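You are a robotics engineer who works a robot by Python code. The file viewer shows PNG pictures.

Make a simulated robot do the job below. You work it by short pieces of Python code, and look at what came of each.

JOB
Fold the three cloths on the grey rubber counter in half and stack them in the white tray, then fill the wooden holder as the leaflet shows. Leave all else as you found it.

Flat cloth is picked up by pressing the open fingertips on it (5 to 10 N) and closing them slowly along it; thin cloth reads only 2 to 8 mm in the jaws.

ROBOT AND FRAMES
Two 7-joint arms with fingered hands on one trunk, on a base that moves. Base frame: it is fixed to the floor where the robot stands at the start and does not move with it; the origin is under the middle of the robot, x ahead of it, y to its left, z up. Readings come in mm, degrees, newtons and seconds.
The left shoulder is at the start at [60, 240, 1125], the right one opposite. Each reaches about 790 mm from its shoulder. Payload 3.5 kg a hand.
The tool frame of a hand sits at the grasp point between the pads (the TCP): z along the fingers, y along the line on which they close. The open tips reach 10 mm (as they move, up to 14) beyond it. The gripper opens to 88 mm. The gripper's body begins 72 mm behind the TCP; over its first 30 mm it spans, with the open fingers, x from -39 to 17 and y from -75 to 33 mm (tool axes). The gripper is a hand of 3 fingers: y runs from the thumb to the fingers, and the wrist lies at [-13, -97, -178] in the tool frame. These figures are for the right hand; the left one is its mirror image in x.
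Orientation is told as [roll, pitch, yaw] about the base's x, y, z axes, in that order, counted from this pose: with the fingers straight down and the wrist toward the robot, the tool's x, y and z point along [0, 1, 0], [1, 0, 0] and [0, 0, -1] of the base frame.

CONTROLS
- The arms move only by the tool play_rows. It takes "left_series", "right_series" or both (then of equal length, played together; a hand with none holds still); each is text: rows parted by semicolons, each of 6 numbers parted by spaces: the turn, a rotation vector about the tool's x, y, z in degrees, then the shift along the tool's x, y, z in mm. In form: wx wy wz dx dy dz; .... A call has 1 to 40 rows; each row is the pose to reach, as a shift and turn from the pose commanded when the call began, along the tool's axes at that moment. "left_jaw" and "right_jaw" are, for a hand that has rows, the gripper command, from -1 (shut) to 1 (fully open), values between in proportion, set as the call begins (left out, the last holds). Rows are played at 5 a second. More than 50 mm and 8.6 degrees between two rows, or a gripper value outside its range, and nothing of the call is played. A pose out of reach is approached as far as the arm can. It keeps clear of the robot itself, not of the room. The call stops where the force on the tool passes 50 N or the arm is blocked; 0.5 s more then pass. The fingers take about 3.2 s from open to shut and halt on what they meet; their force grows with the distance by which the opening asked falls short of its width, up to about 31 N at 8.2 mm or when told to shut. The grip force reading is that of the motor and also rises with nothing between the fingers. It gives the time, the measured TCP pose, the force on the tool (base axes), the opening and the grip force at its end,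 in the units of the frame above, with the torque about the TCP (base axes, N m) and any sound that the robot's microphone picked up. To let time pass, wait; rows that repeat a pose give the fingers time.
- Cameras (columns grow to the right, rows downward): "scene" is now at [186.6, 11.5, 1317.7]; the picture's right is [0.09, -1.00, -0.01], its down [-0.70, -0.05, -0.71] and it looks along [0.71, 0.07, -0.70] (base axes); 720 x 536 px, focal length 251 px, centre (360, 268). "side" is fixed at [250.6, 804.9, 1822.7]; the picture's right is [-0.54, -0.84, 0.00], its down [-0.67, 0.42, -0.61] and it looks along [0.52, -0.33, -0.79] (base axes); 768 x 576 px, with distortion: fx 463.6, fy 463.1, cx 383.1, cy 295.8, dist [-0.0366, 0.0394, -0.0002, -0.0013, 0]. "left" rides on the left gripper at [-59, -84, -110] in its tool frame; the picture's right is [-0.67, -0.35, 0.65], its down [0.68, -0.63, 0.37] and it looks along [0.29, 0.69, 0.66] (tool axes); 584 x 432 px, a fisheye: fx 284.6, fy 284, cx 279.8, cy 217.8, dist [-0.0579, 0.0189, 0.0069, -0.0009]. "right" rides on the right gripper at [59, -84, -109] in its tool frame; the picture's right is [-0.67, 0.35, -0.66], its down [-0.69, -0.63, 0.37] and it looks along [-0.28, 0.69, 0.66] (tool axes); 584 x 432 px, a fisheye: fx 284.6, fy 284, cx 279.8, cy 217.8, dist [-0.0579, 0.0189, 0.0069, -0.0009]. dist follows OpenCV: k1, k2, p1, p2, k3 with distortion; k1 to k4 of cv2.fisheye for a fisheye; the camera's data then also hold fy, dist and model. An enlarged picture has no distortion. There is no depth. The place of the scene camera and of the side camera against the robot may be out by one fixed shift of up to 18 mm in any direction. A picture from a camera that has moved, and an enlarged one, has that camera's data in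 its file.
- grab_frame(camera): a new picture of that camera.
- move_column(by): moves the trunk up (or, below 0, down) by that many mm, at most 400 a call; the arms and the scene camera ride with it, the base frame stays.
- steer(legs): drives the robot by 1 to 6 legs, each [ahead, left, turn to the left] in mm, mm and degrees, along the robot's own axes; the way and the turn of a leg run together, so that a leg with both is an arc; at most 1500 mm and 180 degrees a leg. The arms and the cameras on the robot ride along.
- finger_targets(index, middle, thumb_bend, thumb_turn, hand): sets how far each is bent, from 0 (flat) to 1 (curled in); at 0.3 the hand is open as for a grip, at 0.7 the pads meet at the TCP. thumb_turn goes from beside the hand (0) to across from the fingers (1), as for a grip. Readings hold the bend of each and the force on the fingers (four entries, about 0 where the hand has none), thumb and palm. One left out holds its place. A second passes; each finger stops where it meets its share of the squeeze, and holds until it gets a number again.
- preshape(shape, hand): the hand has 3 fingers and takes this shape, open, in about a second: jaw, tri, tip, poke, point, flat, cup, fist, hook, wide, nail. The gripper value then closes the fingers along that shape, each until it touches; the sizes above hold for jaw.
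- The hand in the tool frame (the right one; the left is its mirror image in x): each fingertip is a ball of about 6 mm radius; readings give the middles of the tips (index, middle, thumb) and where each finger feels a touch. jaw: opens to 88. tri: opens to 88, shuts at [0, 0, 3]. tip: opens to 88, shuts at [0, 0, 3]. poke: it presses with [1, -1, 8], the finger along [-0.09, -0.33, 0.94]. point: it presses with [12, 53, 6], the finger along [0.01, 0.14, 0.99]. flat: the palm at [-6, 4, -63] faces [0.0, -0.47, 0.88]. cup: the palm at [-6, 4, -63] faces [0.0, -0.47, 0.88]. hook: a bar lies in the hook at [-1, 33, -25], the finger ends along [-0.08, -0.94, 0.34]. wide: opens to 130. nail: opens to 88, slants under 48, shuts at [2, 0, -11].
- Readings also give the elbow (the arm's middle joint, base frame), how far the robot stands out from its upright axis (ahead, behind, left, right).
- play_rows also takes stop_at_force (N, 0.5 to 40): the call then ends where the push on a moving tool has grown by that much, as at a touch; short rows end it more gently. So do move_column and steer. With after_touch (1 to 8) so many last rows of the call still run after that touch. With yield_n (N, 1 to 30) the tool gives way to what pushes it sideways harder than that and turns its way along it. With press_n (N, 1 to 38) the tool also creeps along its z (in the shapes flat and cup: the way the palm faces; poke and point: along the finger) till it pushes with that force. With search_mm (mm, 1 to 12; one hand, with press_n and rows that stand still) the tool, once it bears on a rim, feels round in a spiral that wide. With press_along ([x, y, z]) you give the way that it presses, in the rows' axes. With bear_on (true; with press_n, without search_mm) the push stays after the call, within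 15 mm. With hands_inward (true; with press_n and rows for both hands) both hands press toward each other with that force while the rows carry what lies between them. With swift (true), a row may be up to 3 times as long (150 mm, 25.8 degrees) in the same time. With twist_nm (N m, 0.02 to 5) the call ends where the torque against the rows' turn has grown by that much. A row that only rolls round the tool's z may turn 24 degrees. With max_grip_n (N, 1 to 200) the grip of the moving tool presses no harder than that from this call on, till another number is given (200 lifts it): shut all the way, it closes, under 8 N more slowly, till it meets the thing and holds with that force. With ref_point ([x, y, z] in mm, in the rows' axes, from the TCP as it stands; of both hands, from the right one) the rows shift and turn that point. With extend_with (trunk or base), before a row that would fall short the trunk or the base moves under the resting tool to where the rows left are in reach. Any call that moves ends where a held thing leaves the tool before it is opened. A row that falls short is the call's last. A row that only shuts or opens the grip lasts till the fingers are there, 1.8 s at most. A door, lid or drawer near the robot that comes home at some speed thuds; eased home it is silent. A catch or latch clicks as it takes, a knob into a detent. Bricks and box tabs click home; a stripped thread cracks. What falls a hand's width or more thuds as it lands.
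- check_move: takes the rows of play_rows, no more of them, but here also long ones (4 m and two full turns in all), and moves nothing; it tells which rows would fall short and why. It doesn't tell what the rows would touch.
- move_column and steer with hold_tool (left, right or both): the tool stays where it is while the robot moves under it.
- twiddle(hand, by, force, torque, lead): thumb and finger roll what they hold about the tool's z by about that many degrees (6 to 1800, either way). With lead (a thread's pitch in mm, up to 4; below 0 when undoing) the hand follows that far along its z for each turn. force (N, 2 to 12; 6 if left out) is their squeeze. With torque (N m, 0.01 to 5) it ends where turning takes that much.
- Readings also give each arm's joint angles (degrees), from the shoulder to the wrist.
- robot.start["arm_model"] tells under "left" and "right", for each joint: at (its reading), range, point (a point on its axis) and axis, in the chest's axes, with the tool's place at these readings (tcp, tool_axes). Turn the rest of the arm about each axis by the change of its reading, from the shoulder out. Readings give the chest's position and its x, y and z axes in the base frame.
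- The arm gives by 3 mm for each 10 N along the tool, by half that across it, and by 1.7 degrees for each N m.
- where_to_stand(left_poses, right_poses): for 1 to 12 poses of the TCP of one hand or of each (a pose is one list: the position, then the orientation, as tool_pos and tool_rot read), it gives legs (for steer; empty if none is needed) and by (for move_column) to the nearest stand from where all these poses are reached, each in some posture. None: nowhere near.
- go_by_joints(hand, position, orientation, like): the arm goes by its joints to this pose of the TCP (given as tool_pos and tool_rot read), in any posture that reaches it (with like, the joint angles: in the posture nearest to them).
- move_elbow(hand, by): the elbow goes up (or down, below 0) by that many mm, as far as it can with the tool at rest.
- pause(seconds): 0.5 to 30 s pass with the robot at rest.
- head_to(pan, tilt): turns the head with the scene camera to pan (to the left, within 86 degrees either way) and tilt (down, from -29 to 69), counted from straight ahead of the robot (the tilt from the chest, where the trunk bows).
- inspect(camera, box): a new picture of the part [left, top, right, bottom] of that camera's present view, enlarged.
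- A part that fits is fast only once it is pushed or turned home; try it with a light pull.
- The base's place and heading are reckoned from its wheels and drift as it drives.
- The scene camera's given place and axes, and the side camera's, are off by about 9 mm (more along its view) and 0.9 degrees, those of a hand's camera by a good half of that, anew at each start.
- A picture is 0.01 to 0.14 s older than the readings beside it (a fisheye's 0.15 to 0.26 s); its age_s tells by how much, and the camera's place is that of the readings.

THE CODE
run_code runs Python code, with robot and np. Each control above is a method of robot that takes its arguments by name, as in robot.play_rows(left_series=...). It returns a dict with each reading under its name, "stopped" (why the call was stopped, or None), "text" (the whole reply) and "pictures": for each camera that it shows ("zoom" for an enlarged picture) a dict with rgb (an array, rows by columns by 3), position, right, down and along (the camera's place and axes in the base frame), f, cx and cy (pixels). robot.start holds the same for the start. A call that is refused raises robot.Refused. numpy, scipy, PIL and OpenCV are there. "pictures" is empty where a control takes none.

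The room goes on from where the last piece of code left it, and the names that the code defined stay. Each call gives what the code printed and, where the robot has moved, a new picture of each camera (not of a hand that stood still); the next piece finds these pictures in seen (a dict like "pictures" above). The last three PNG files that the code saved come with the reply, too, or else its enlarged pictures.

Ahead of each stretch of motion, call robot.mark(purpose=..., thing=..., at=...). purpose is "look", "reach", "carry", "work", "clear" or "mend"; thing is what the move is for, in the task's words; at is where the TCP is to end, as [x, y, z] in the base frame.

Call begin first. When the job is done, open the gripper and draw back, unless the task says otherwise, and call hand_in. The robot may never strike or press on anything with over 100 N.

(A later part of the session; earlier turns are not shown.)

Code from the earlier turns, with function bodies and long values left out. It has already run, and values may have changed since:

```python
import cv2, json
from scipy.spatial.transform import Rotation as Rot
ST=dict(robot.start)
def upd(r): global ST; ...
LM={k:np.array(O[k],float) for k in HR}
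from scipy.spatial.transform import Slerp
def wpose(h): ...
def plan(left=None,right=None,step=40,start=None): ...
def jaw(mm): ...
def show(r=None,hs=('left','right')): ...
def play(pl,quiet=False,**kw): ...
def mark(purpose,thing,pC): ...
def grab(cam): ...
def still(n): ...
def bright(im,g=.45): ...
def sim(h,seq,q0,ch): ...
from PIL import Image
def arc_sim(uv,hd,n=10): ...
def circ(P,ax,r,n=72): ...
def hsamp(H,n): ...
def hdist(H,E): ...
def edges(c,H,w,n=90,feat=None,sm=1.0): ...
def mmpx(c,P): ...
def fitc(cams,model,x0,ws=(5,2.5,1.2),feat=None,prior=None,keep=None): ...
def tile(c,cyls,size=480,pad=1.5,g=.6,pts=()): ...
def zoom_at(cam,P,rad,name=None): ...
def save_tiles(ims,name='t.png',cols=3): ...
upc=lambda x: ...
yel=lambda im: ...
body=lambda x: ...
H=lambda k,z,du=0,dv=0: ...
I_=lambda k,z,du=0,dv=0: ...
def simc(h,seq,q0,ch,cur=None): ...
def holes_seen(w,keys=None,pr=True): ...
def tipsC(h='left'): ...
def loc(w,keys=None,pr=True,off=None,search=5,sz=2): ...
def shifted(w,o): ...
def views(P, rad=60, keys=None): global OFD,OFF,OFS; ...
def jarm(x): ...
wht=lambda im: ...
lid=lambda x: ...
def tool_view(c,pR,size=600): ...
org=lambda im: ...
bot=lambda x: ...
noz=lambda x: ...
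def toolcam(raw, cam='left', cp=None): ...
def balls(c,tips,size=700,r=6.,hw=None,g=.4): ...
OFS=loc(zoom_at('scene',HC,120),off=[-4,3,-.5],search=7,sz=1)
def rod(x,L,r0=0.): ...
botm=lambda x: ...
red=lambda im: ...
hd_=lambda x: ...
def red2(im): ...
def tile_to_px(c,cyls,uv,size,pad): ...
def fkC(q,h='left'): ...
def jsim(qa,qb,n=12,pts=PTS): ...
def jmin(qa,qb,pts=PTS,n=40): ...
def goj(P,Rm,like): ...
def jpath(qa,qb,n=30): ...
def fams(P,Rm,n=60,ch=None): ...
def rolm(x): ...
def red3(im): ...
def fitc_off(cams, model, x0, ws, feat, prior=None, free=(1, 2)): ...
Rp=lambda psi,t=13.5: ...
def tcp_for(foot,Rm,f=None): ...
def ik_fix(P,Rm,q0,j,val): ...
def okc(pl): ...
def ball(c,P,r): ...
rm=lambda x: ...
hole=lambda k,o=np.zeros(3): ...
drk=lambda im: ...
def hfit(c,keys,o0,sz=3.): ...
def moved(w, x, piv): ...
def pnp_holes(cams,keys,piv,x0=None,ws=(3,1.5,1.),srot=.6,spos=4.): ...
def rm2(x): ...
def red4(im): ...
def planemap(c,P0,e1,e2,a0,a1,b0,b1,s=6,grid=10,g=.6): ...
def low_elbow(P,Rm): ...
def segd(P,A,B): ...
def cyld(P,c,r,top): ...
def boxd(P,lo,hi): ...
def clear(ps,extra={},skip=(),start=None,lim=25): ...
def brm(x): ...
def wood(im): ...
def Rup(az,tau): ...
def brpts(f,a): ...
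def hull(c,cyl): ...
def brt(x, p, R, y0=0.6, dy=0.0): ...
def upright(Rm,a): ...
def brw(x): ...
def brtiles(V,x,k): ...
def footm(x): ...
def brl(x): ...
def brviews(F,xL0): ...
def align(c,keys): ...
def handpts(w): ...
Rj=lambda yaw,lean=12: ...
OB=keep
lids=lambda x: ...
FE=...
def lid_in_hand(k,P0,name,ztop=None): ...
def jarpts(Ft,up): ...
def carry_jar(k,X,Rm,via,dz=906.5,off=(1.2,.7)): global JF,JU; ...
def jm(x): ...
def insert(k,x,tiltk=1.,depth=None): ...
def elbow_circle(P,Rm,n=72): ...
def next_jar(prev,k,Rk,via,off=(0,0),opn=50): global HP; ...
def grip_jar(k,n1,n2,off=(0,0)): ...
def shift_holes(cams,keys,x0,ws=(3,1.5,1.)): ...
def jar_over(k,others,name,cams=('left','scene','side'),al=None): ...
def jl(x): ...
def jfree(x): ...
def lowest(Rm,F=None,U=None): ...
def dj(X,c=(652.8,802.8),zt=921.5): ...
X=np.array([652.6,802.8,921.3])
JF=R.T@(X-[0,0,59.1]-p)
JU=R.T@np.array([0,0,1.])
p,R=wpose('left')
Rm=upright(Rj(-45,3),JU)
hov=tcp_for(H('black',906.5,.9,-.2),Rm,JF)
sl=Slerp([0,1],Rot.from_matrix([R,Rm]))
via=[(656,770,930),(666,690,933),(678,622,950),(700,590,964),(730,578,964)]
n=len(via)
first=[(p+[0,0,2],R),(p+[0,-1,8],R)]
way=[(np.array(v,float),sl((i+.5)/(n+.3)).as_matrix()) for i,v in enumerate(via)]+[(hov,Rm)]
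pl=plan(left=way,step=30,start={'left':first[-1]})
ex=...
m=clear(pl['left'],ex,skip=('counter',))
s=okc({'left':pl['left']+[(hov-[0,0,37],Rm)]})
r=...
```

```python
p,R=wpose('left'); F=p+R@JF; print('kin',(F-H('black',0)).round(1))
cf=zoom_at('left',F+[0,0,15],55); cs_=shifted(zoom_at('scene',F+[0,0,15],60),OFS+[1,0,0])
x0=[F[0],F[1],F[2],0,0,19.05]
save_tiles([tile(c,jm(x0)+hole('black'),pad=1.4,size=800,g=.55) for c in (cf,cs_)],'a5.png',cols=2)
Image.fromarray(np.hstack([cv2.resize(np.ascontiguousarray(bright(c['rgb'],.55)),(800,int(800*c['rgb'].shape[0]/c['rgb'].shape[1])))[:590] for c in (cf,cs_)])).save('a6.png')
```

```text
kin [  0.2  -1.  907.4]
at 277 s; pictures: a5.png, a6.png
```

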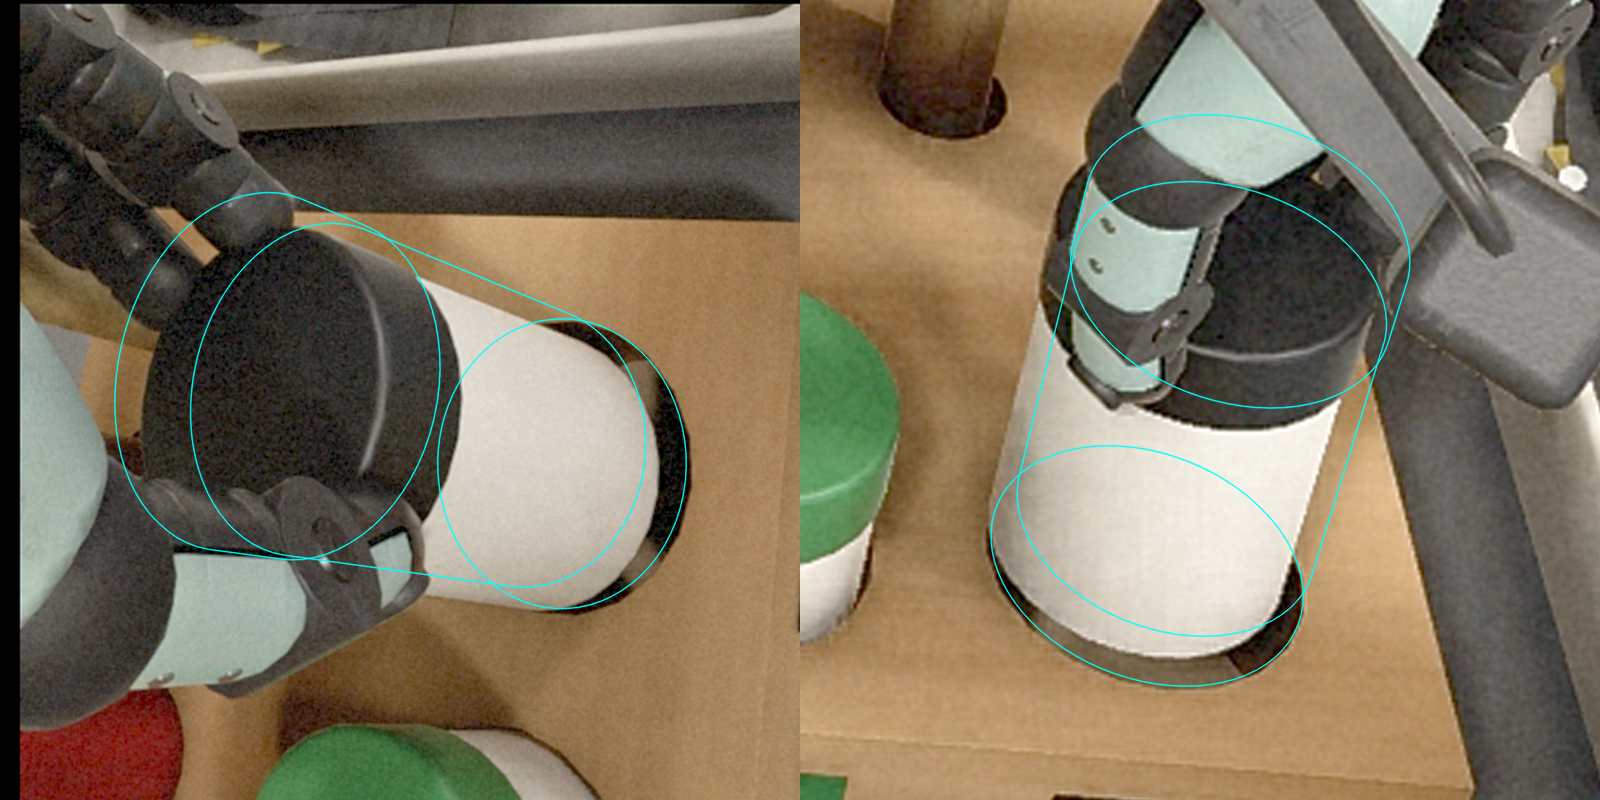

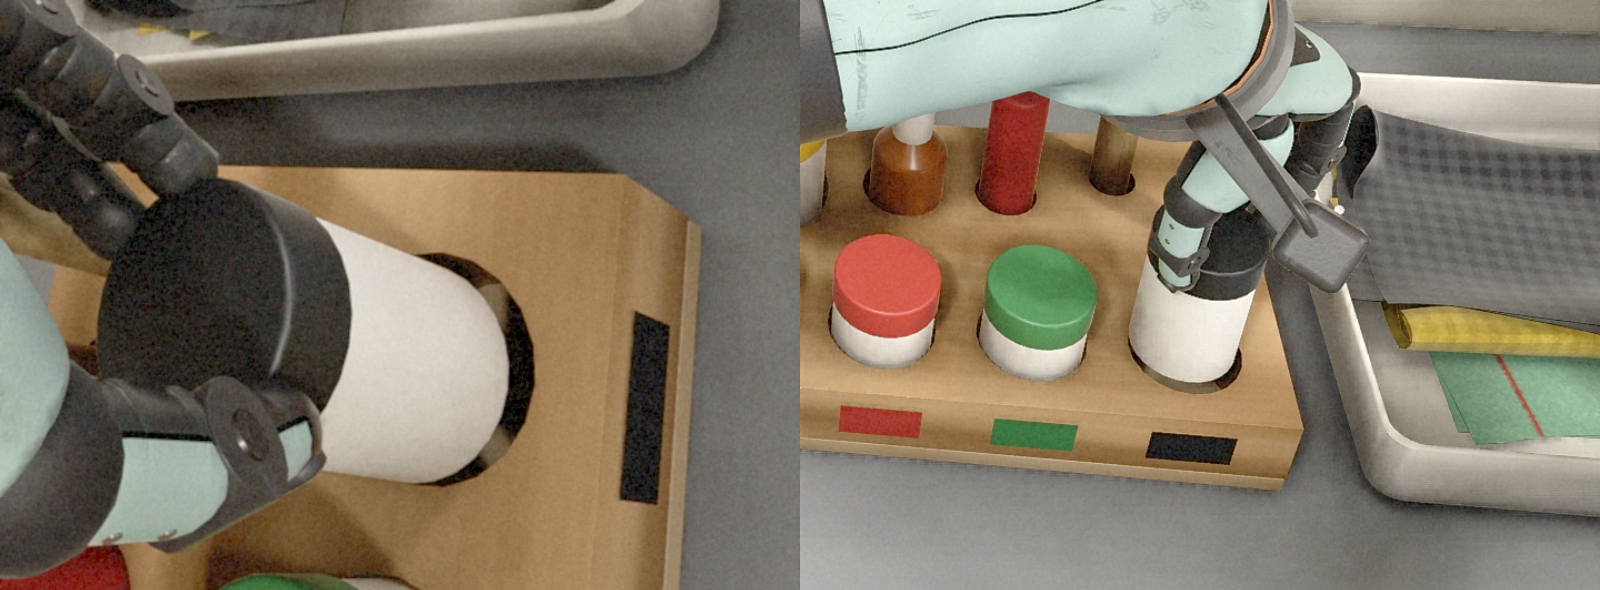

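```python
def align_hole(c,k,keep):
    mod=lambda x:hole(k,np.array([x[0],x[1],0]))
    o=fitc([c],mod,[0,0],ws=(1.5,1.,.8),feat=drk,keep=keep); return shifted(c,[o[0],o[1],0]),o
xj=np.array([F[0]-1,F[1]+2.5,F[2]-1.5,0,0,19.05])
def outside(c):
    Hj=hull(c,jm(xj)[0]); m=mmpx(c,F)
    return lambda j,i,E: np.array([cv2.pointPolygonTest(Hj.astype(np.float32),(float(e[0]),float(e[1])),True) for e in E])*m<-.8
V={}
for n,c in (('left',cf),('scene',cs_)):
    V[n],o=align_hole(c,'black',outside(c))
for n,c in V.items():
    for z in (904.5,906,907.4):
        print(n,z,end=' '); y=fitc([c],lambda y:jm([y[0],y[1],z,y[2],y[3],19.05]),[xj[0],xj[1],0,0],ws=(3,2,1.2,1),feat=[wht,FE['black']])
y=fitc(list(V.values()),lambda y:jm([*y,19.05]),xj[:5],ws=(3,2,1.2,1),feat=[wht,FE['black']]); x=np.r_[y,19.05]
print('foot-hole',(x[:2]-LM['hole_black'][:2]).round(2),'z',x[2].round(1),'tilt',np.degrees(x[3:5]/59).round(1))
save_tiles([tile(c,jm(x)+hole('black'),pad=1.3,size=800,g=.55) for c in V.values()],'a5.png',cols=2)
```

```text
fit [-0.7  0.6] res [0.08]
fit [-0.6  0.5] res [0.06]
left 904.5 fit [753.  577.6  -0.8   0.3] res [0.14, 0.37]
left 906 fit [752.3 577.7  -1.2   0.5] res [0.17, 0.4]
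left 907.4 fit [751.7 577.7  -1.3   0.8] res [0.2, 0.34]
scene 904.5 fit [751.6 578.4   0.3  -0.3] res [0.14, 0.14]
scene 906 fit [750.4 578.8   0.2  -0.2] res [0.19, 0.16]
scene 907.4 fit [749.4 579.2   0.   -0.2] res [0.24, 0.2]
fit [754.5 577.4 900.9   0.5  -0.3] res [0.12, 0.12, 0.06, 0.16]
foot-hole [2.02 1.16] z 900.9 tilt [ 0.5 -0.3]
at 277 s; pictures: a5.png
```

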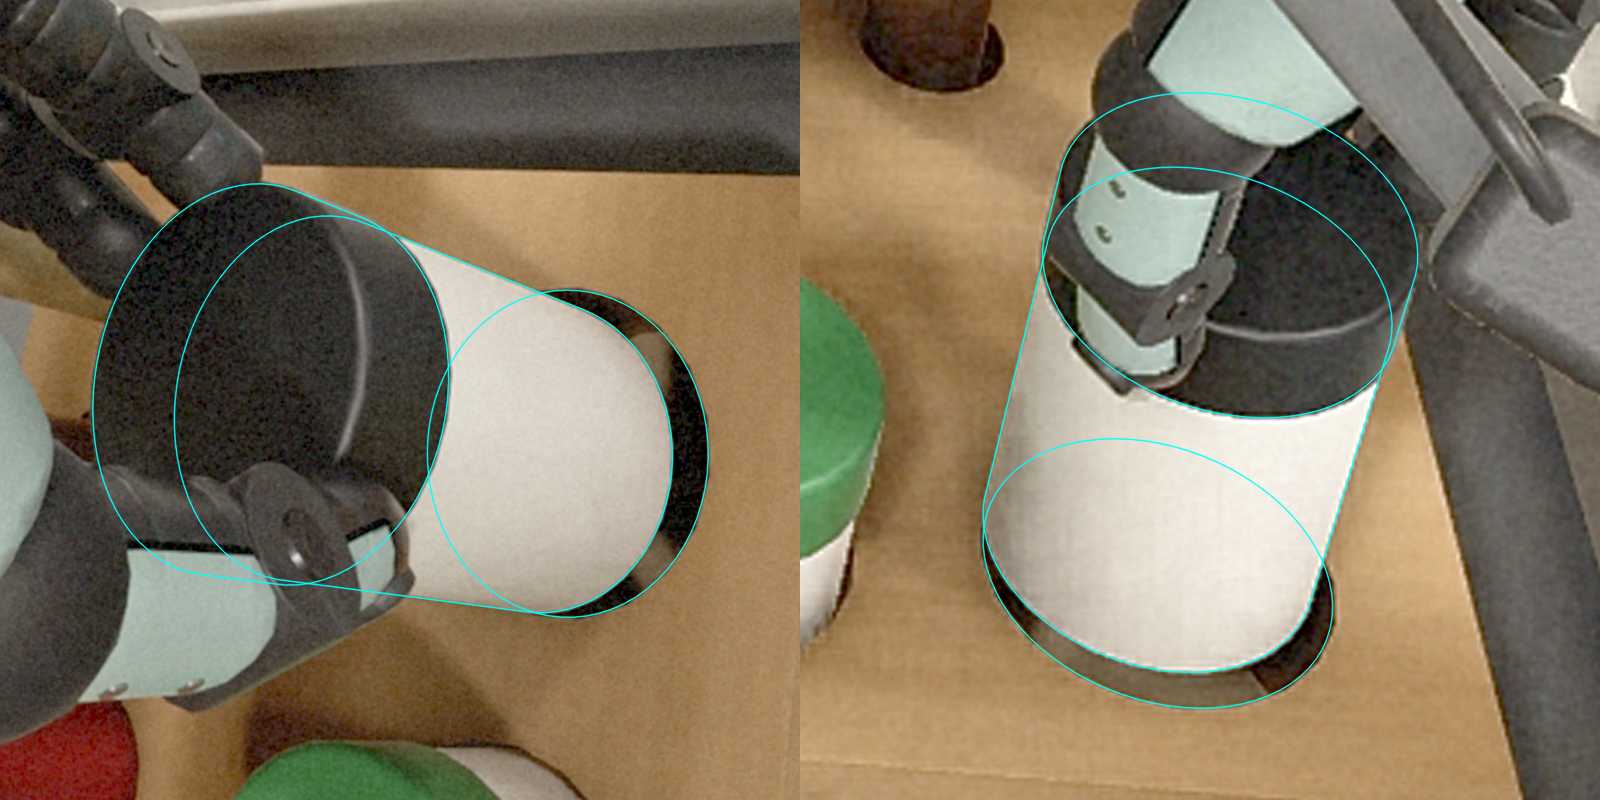

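```python
p,R=wpose('left'); t=p+np.array([-1.8,-1.2,0]); D=x[2]-870
zs=[0.,1.5,4.5,9,13.5,18,22.5,26.5,D-1.7,D]
ps=[(t+[0,0,-z],R) for z in zs]
m=clear(ps,skip=('counter',)); s=okc({'left':ps}); print(m,s)
if s=='ok' and m>3:
    r=play({'left':ps},stop_at_force=5); print('short by',(wpose('left')[0][2]-ps[-1][0][2]).round(1)); print(ST['left_touch'])
    P0=H('black',900)
    cf=zoom_at('left',P0+[0,0,10],55); cs_=shifted(zoom_at('scene',P0+[0,0,10],60),OFS+[1-.6,.5,0])
    cf=shifted(cf,[-.7,.6,0])
    xs=[752.4,576.2,870.4,0,0,19.05]
    save_tiles([tile(c,jm(xs)[1:]+hole('black'),pad=1.8,size=800,g=.55) for c in (cf,cs_)],'a5.png',cols=2)
```

```text
{'holder': (20.1, 'tipT', [751.0, 572.0, 930.0]), 'brushB': (6.1, 'b0', [751.0, 572.0, 952.0]), 'in_green': (21.2, 'tipT', [751.0, 572.0, 930.0])}
6.1 ok
stopped: None ["left joints allow a turn about the tool's z of: [100.0, -110.0]"]
left C [751.  572.3 930.1] rpy [  3.    0.1 -45.2] F [0.8 1.  1.4] w 29.2 g 13.0 elb [ 608.  912. 1085.] q [54.7, 39.7, -46.6, 90.3, 63.1, -80.7, 57.4]
    tips [[-5.9, 19.0, 2.9], [8.6, 19.7, 3.0], [-1.3, -23.8, 3.0]] ff [8.4, 6.5, 0.0, 0.0, 13.0, 0.0]
base [182.7 715.9] -27.9 chest [ 179.  714. 1212.] t 279.5
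short by 0.5
[[-3.8, 16.1, 4.0], [7.5, 16.7, 3.0], [-0.2, -19.7, 2.0]]
at 279 s; pictures: scene, left, side, a5.png
```

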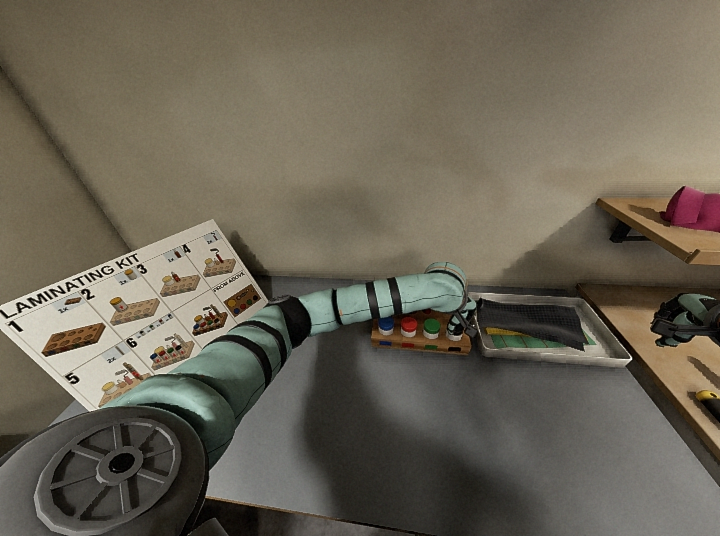

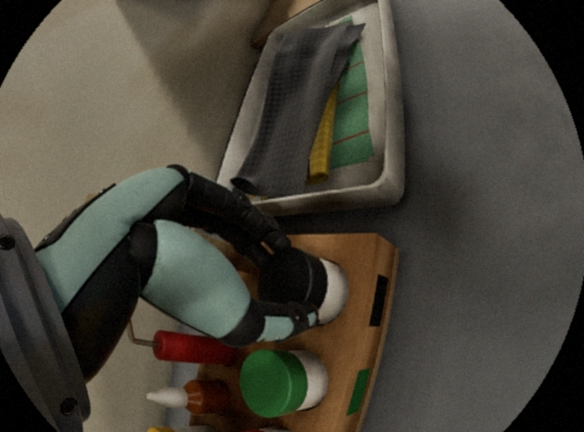

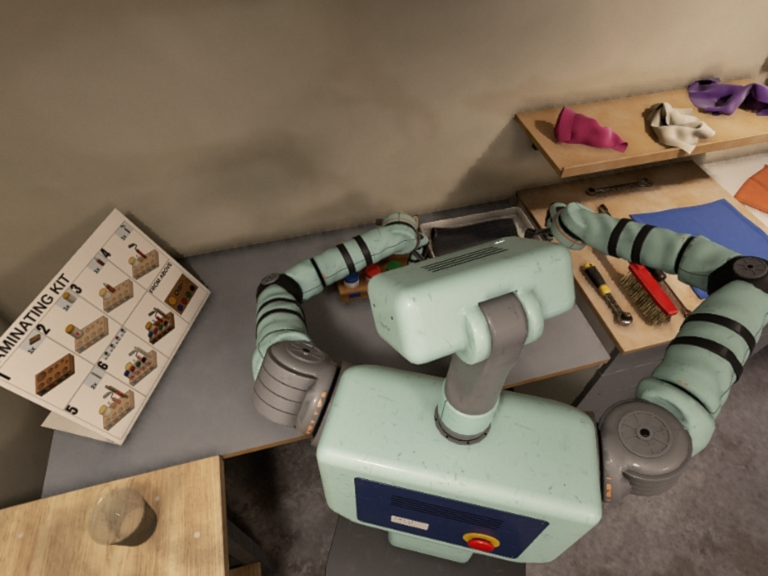

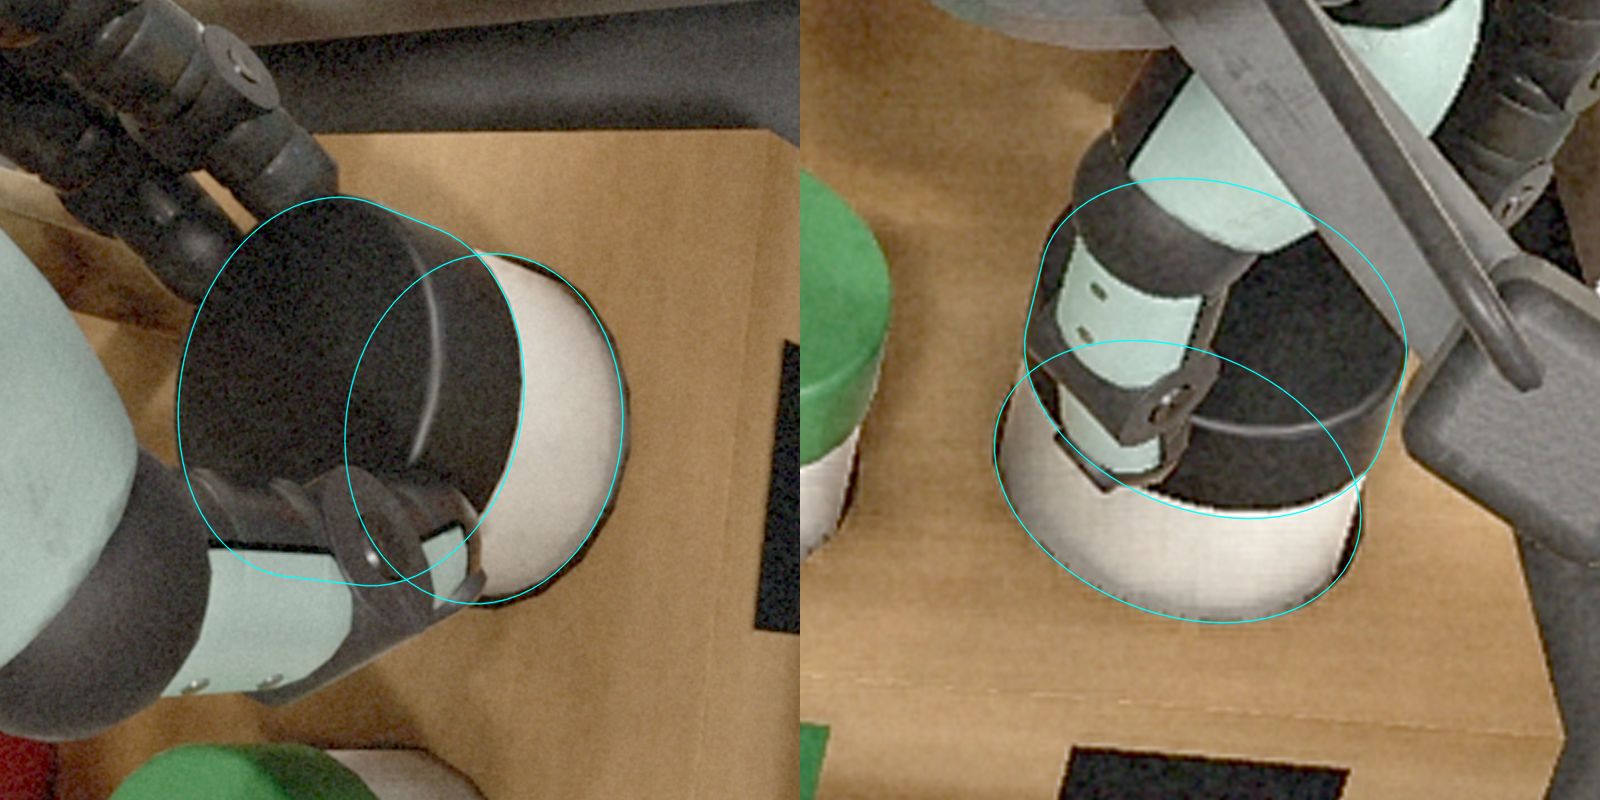

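```python
c1=zoom_at('left',[810,370,875],190); c2=zoom_at('scene',[815,360,875],150); c3=zoom_at('right',[815,360,875],190)
for c,n in ((c1,'b1.png'),(c2,'b2.png'),(c3,'b3.png')):
    im=np.ascontiguousarray(bright(c['rgb'],.6)); s=1100/im.shape[1]; Image.fromarray(cv2.resize(im,None,fx=s,fy=s,interpolation=cv2.INTER_CUBIC)).save(n)
show()
```

```text
left C [751.  572.3 930.1] rpy [  3.    0.1 -45.2] F [0.8 1.  1.4] w 29.2 g 13.0 elb [ 608.  912. 1085.] q [54.7, 39.7, -46.6, 90.3, 63.1, -80.7, 57.4]
    tips [[-5.9, 19.0, 2.9], [8.6, 19.7, 3.0], [-1.3, -23.8, 3.0]] ff [8.4, 6.5, 0.0, 0.0, 13.0, 0.0]
right C [ 654.9  284.9 1059.4] rpy [ -0.4 -14.9 -27.7] F [ 2.  -2.1 -0.8] w 22.7 g 0.0 elb [ 279.  230. 1294.] q [98.6, 56.1, -96.6, 95.8, -150.0, 61.6, -112.2]
    tips [[4.9, 17.7, 4.3], [-8.9, 17.4, 4.8], [-0.2, -19.1, 3.4]] ff [0.0, 0.0, 0.0, 0.0, 0.0, 0.0]
base [182.7 715.9] -27.9 chest [ 179.  714. 1212.] t 279.5
at 279 s; pictures: b1.png, b2.png, b3.png
```

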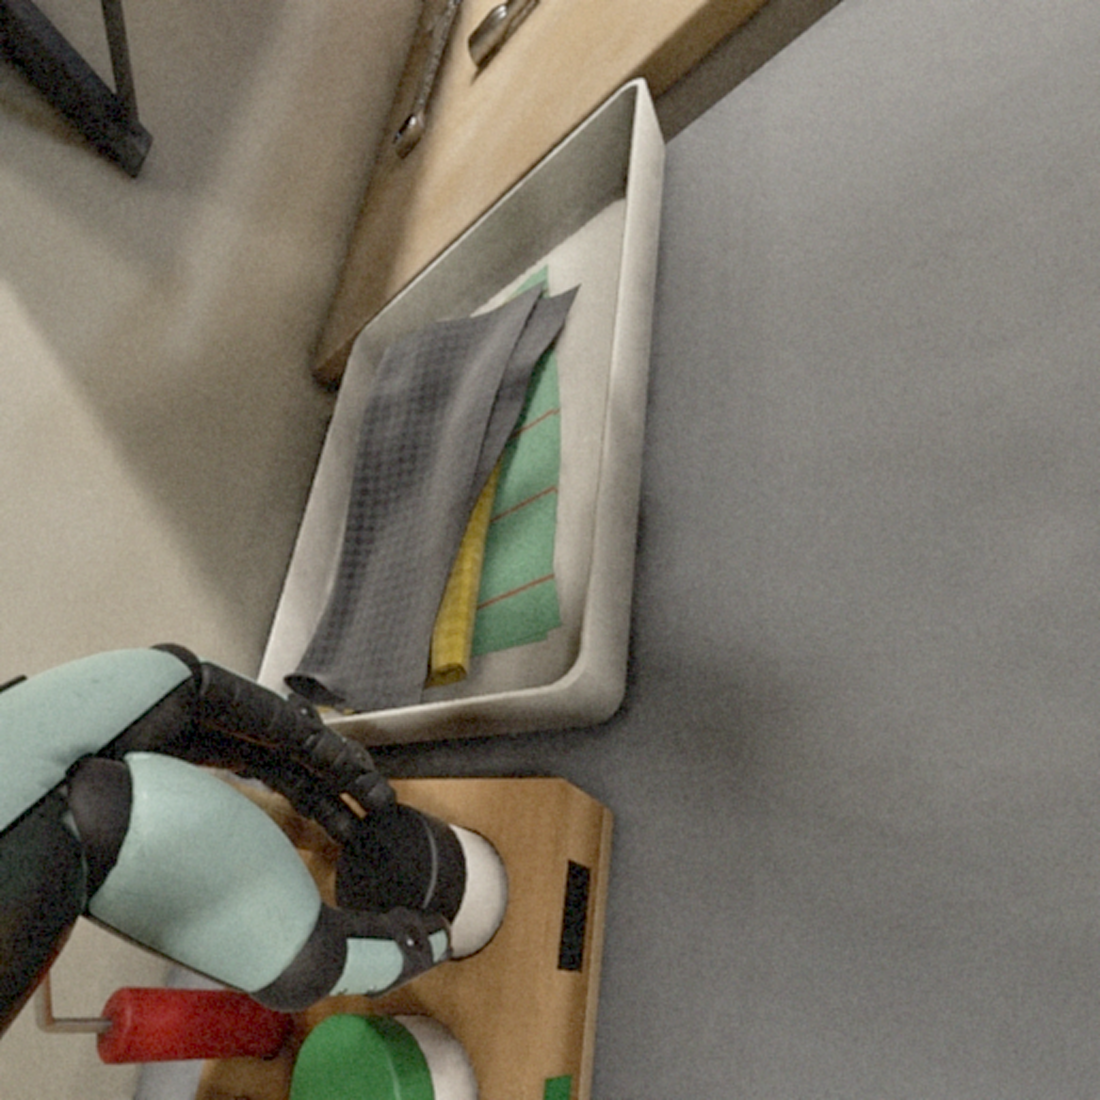

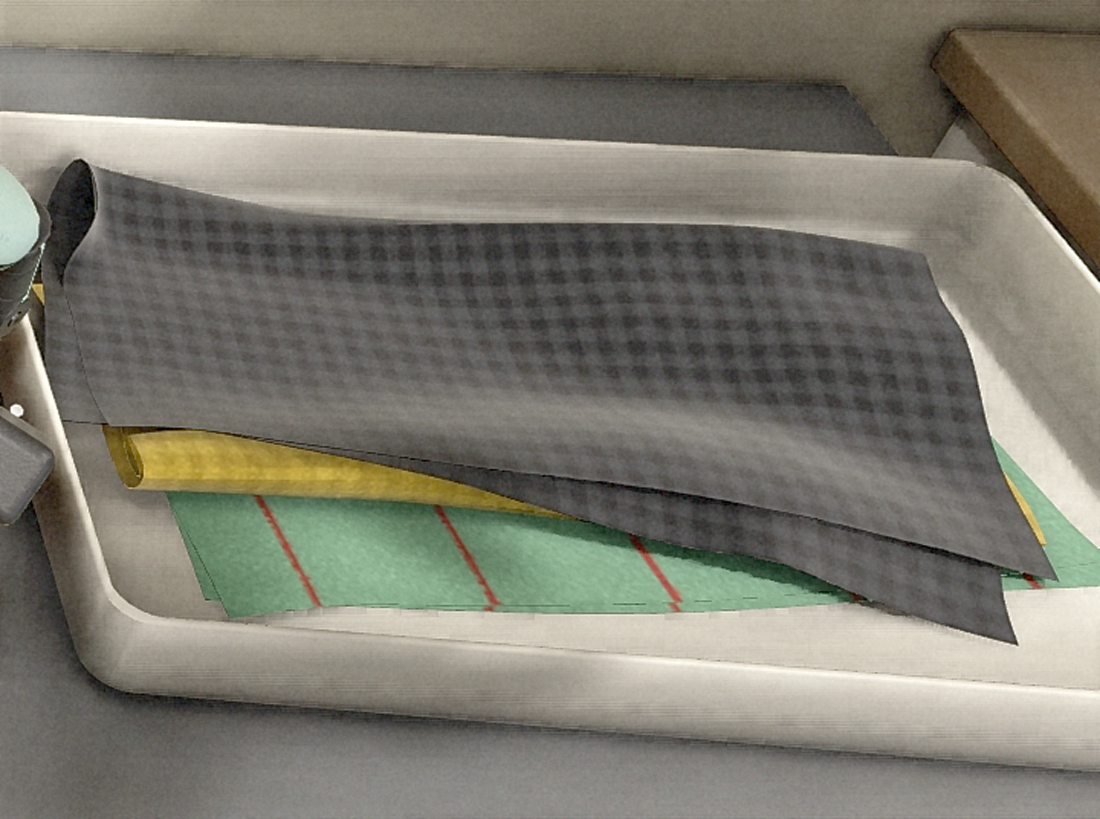

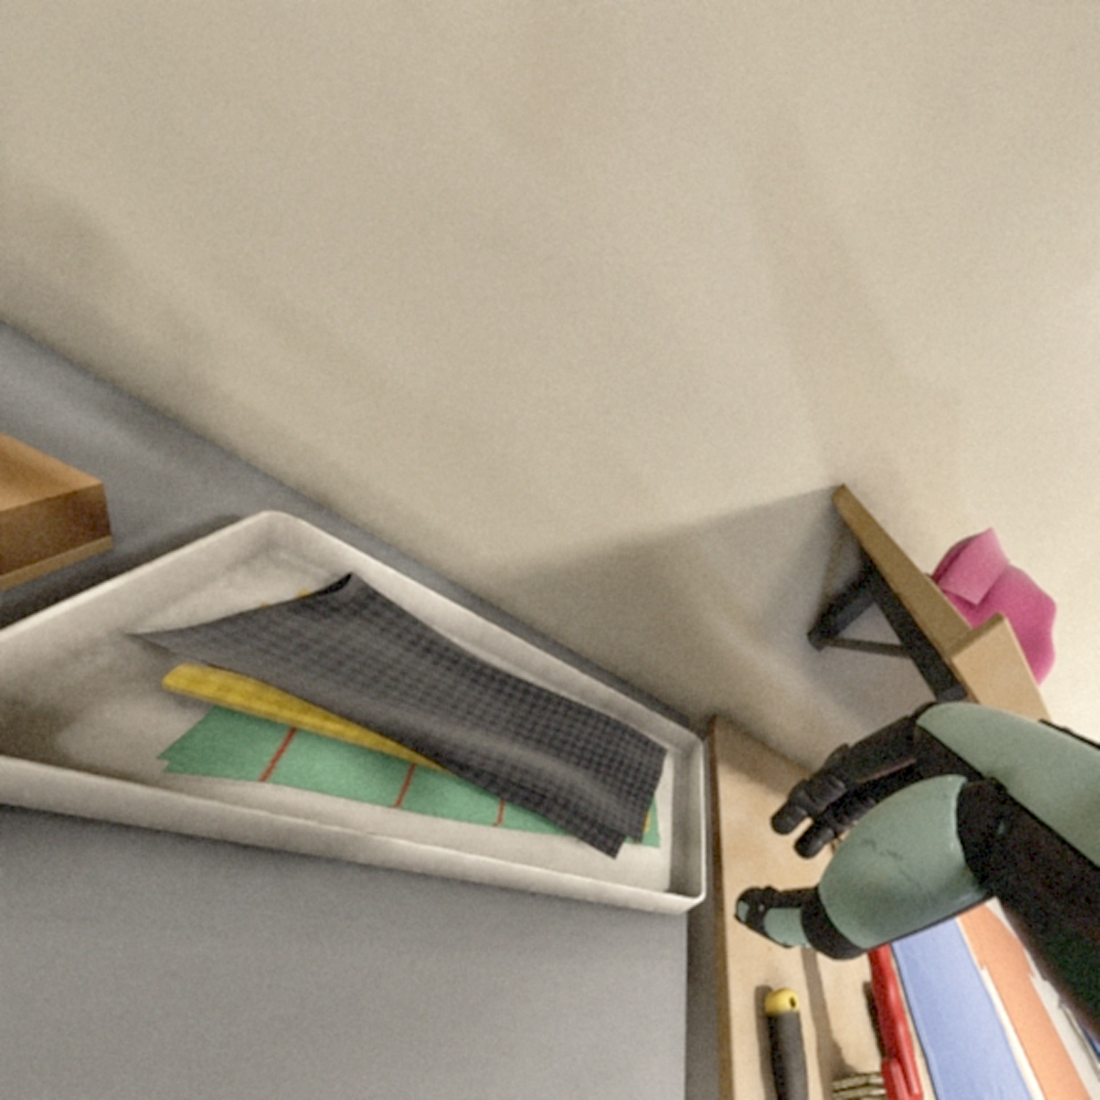

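```python
OB['in_black']=lambda X: dj(X,(752.4,576.2),929.5)
p,R=wpose('left'); pr,Rr=wpose('right')
ps1=[(p,R),(p+[-.3,0,3],R),(p+[-1.5,0,11],R),(p+[-7,0,22],R),(p+[-20,1,33],R),(p+[-38,3,42],R)]
HP=handpts(50); m1=clear(ps1[1:],skip=('counter',),lim=15)
endL=(np.array([560,690,1040.]),Rj(-38,3)); endR=(np.array([560,310,1075.]),Rr)
pl=plan(left=[(np.array([650,600,1000.]),Rj(-43,3)),endL],right=[endR],step=38,start={'left':ps1[-1]})
HP=handpts(88); m2=clear(pl['left'],skip=('counter',),start=ps1[-1],lim=30)
s1=okc({'left':ps1}); s2=okc({'left':[ps1[-1]]+pl['left'],'right':[(pr,Rr)]+pl['right']}); print(m1,m2,s1,s2,len(pl['left']))
if s1=='ok' and s2=='ok' and m1>3 and m2>5:
    mark('clear','black-lid jar',endL[0]); r=play({'left':ps1},left_jaw=jaw(50),quiet=True); print(r['stopped'],ST['left_width'],ST['left_finger forces'])
    if r['stopped'] is None:
        r=play(pl,left_jaw=1,right_jaw=1)
```

```text
{'brushB': (6.4, 'b0', [751.0, 572.0, 931.0]), 'in_black': (4.5, 'tipT', [751.0, 572.0, 931.0])}
{}
4.5 36.8 ok would fall short: row 8, 9 (row 8: joint 4 at its end (1 is at the shoulder); short by 6.0 mm and 0.0 degrees; another posture of the arm reaches the last pose; with extend_with th 8
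at 279 s; pictures: scene, side
```

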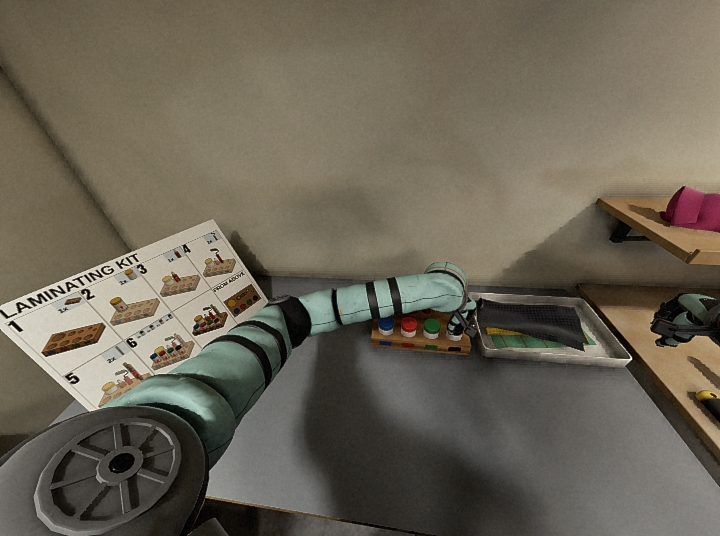

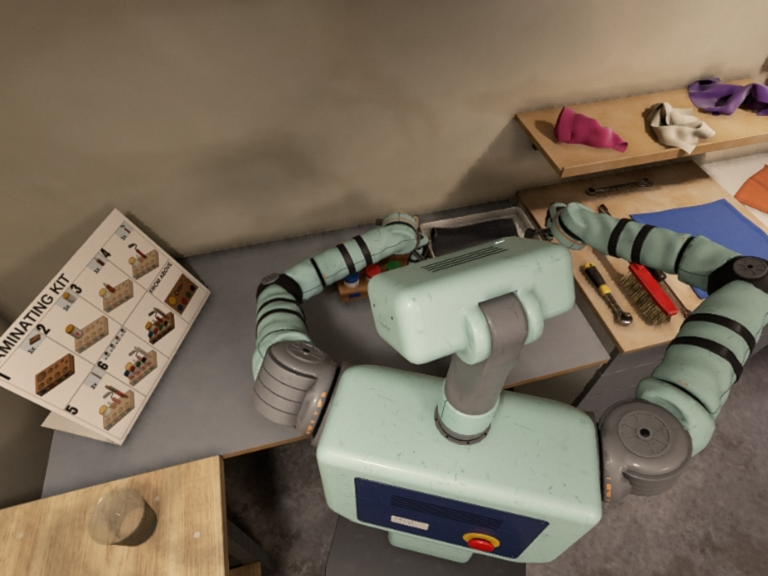

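```python
best=None
for eL in [((610,780,965),-50),((630,790,960),-50),((645,800,950),-50)]:
    endL=(np.array(eL[0],float),Rj(eL[1],3)); endR=(np.array([590,300,1060.]),Rr)
    pl=plan(left=[(np.array([655,605,978.]),Rj(-45,3)),endL],right=[endR],step=40,start={'left':ps1[-1]})
    HP=handpts(88); m2=clear(pl['left'],skip=('counter',),start=ps1[-1],lim=30)
    s2=okc({'left':[ps1[-1]]+pl['left'],'right':[(pr,Rr)]+pl['right']}); print(eL,m2,s2,len(pl['left']))
    if s2=='ok' and m2>8: best=eL; break
if best:
    mark('clear','black-lid jar',endL[0]); r=play({'left':ps1},left_jaw=jaw(50),quiet=True); print(r['stopped'],ST['left_width'],ST['left_finger forces'])
    if r['stopped'] is None:
        r=play(pl,left_jaw=1,right_jaw=1)
```

```text
{}
((610, 780, 965), -50) 35.6 ok 8
None 51.3 [0.0, 0.0, 0.0, 0.0, 0.1, 0.1]
stopped: None ["left joints allow a turn about the tool's z of: [290.0, -10.0]", "right joints allow a turn about the tool's z of: [330.0, -40.0]"]
left C [609.1 780.4 965. ] rpy [  3.2  -0.1 -49.7] F [-0.  -0.9  0.5] w 81.3 g 0.0 elb [ 523. 1135. 1172.] q [20.2, 83.2, -29.6, 142.5, 65.7, -71.1, 66.5]
    tips [[-4.5, 46.0, 3.2], [10.6, 49.4, 4.4], [0.2, -50.9, 0.9]] ff [0.0, 0.0, 0.1, 0.1, 0.1, 0.1]
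right C [ 589.8  300.  1059.7] rpy [ -0.4 -14.9 -27.6] F [ 3.1 -0.3 -1.5] w 80.5 g 0.1 elb [ 236.  211. 1306.] q [99.4, 65.3, -98.0, 113.2, -157.1, 68.1, -106.8]
    tips [[5.2, 50.7, 1.4], [-8.8, 49.3, 2.5], [0.4, -49.9, 1.6]] ff [0.0, 0.1, 0.0, 0.0, 0.0, 0.0]
base [182.7 715.9] -27.9 chest [ 178.  715. 1212.] t 284.6
at 285 s; pictures: scene, right, left, side
```

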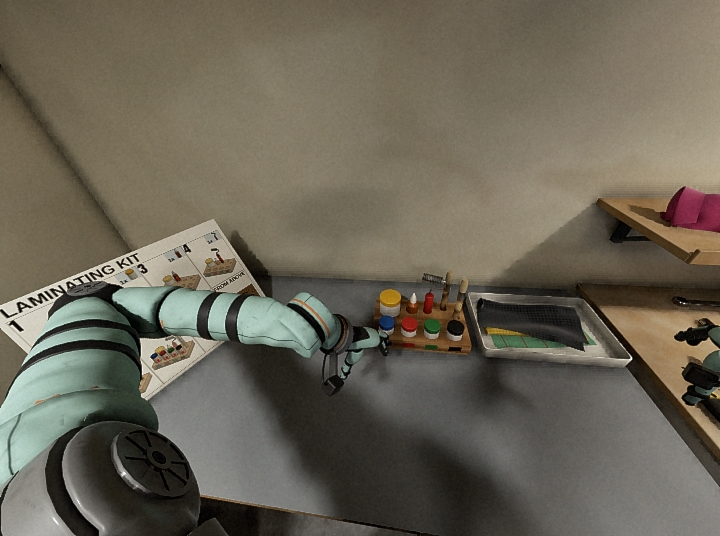

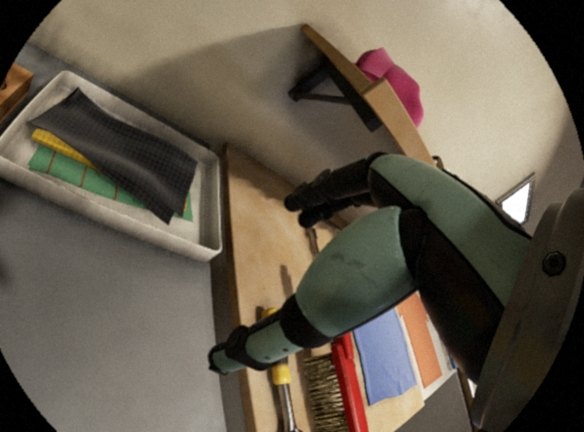

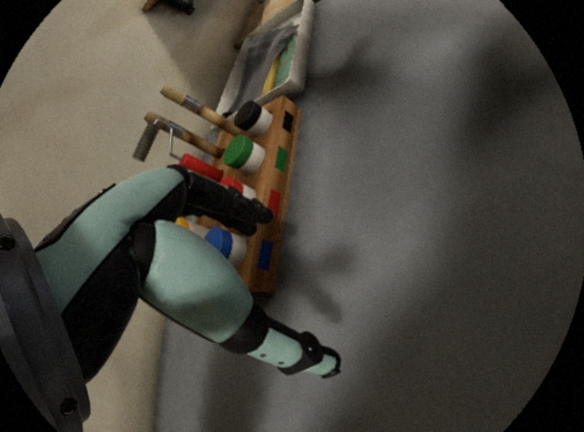

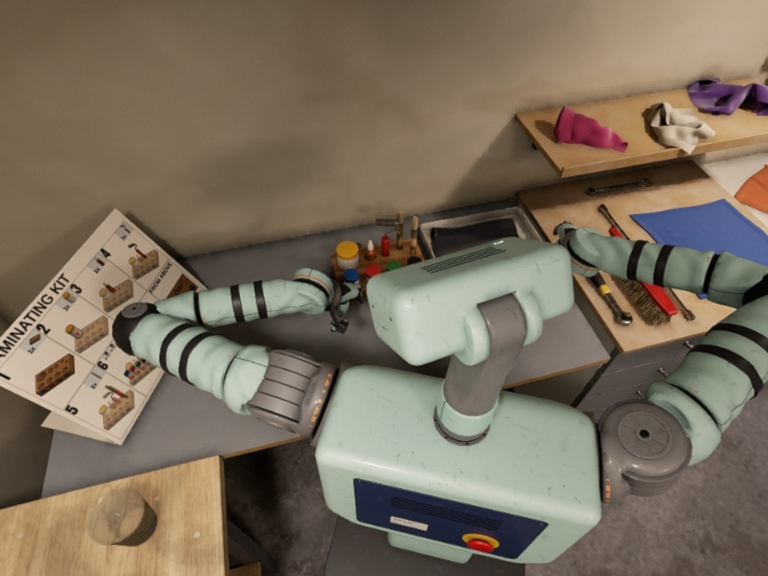

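```python
c=shifted(zoom_at('scene',[790,660,940],130),OFS+[.4,.5,0])
im=np.ascontiguousarray(bright(c['rgb'],.6)); s=1100/im.shape[1]; im=cv2.resize(im,None,fx=s,fy=s,interpolation=cv2.INTER_CUBIC)
Image.fromarray(im).save('f1.png')
for k in ('blue','red','green','black'):
    cz=shifted(zoom_at('scene',H(k,920),45),OFS+[.4,.5,0]); print(k,end=' ')
    fitc([cz],lambda y:lids([LM['hole_'+k][0],y[0],y[1]]),[LM['hole_'+k][1],929.5],ws=(3,2,1.2),feat=FE[k])
z=robot.inspect(camera='side',box=[0,200,260,450])['pictures']['zoom']['rgb']; Image.fromarray(cv2.resize(np.ascontiguousarray(z),None,fx=1000/z.shape[1],fy=1000/z.shape[1])).save('f2.png')
a0=robot.start['pictures']['side']['rgb']; a1=grab('side')['rgb']; Image.fromarray(np.hstack([a0,a1])).save('f3.png')
```

```text
blue fit [744.8 931.4] res [0.25]
red fit [688.1 931.4] res [0.24]
green fit [632.  930.6] res [0.29]
black fit [576.4 930.4] res [0.21]
at 288 s; pictures: f1.png, f2.png, f3.png
```

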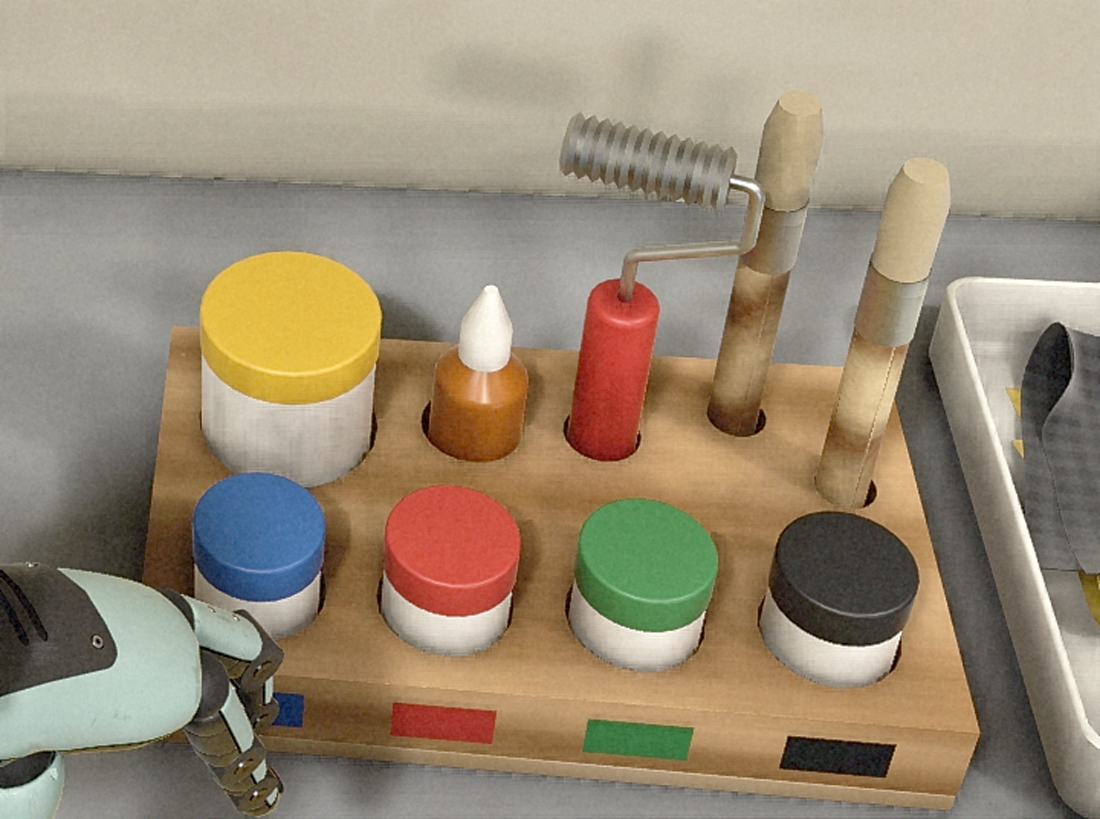

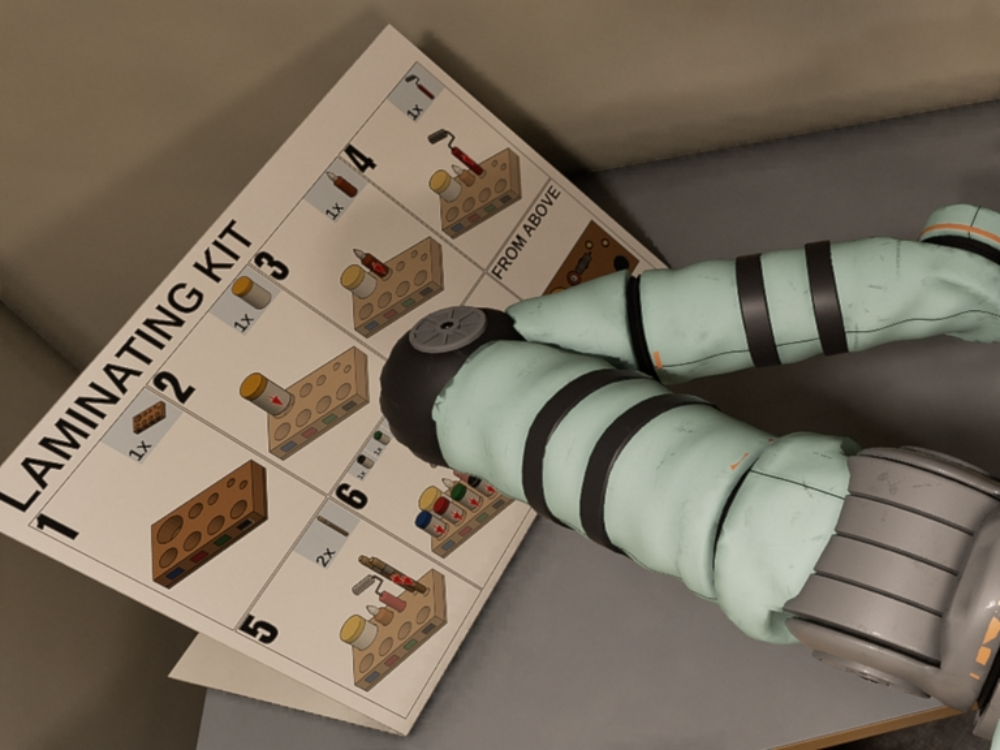

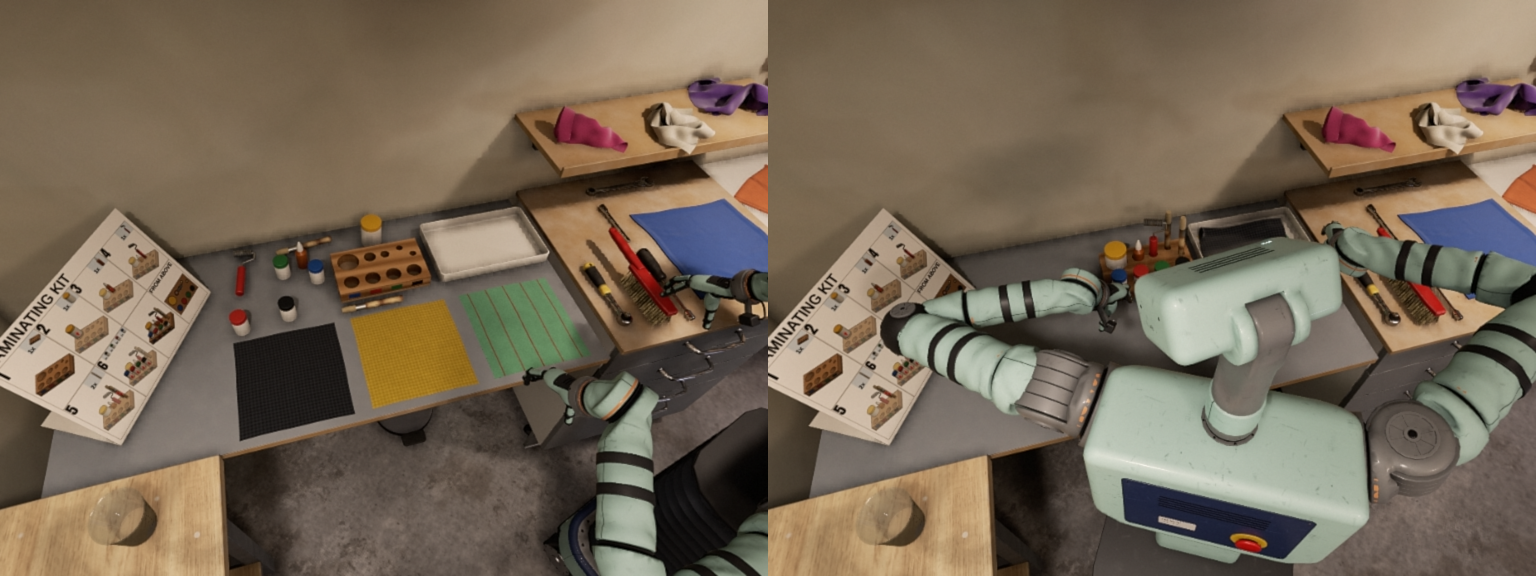

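Request:
hand_in()

```text
Handed in.
```

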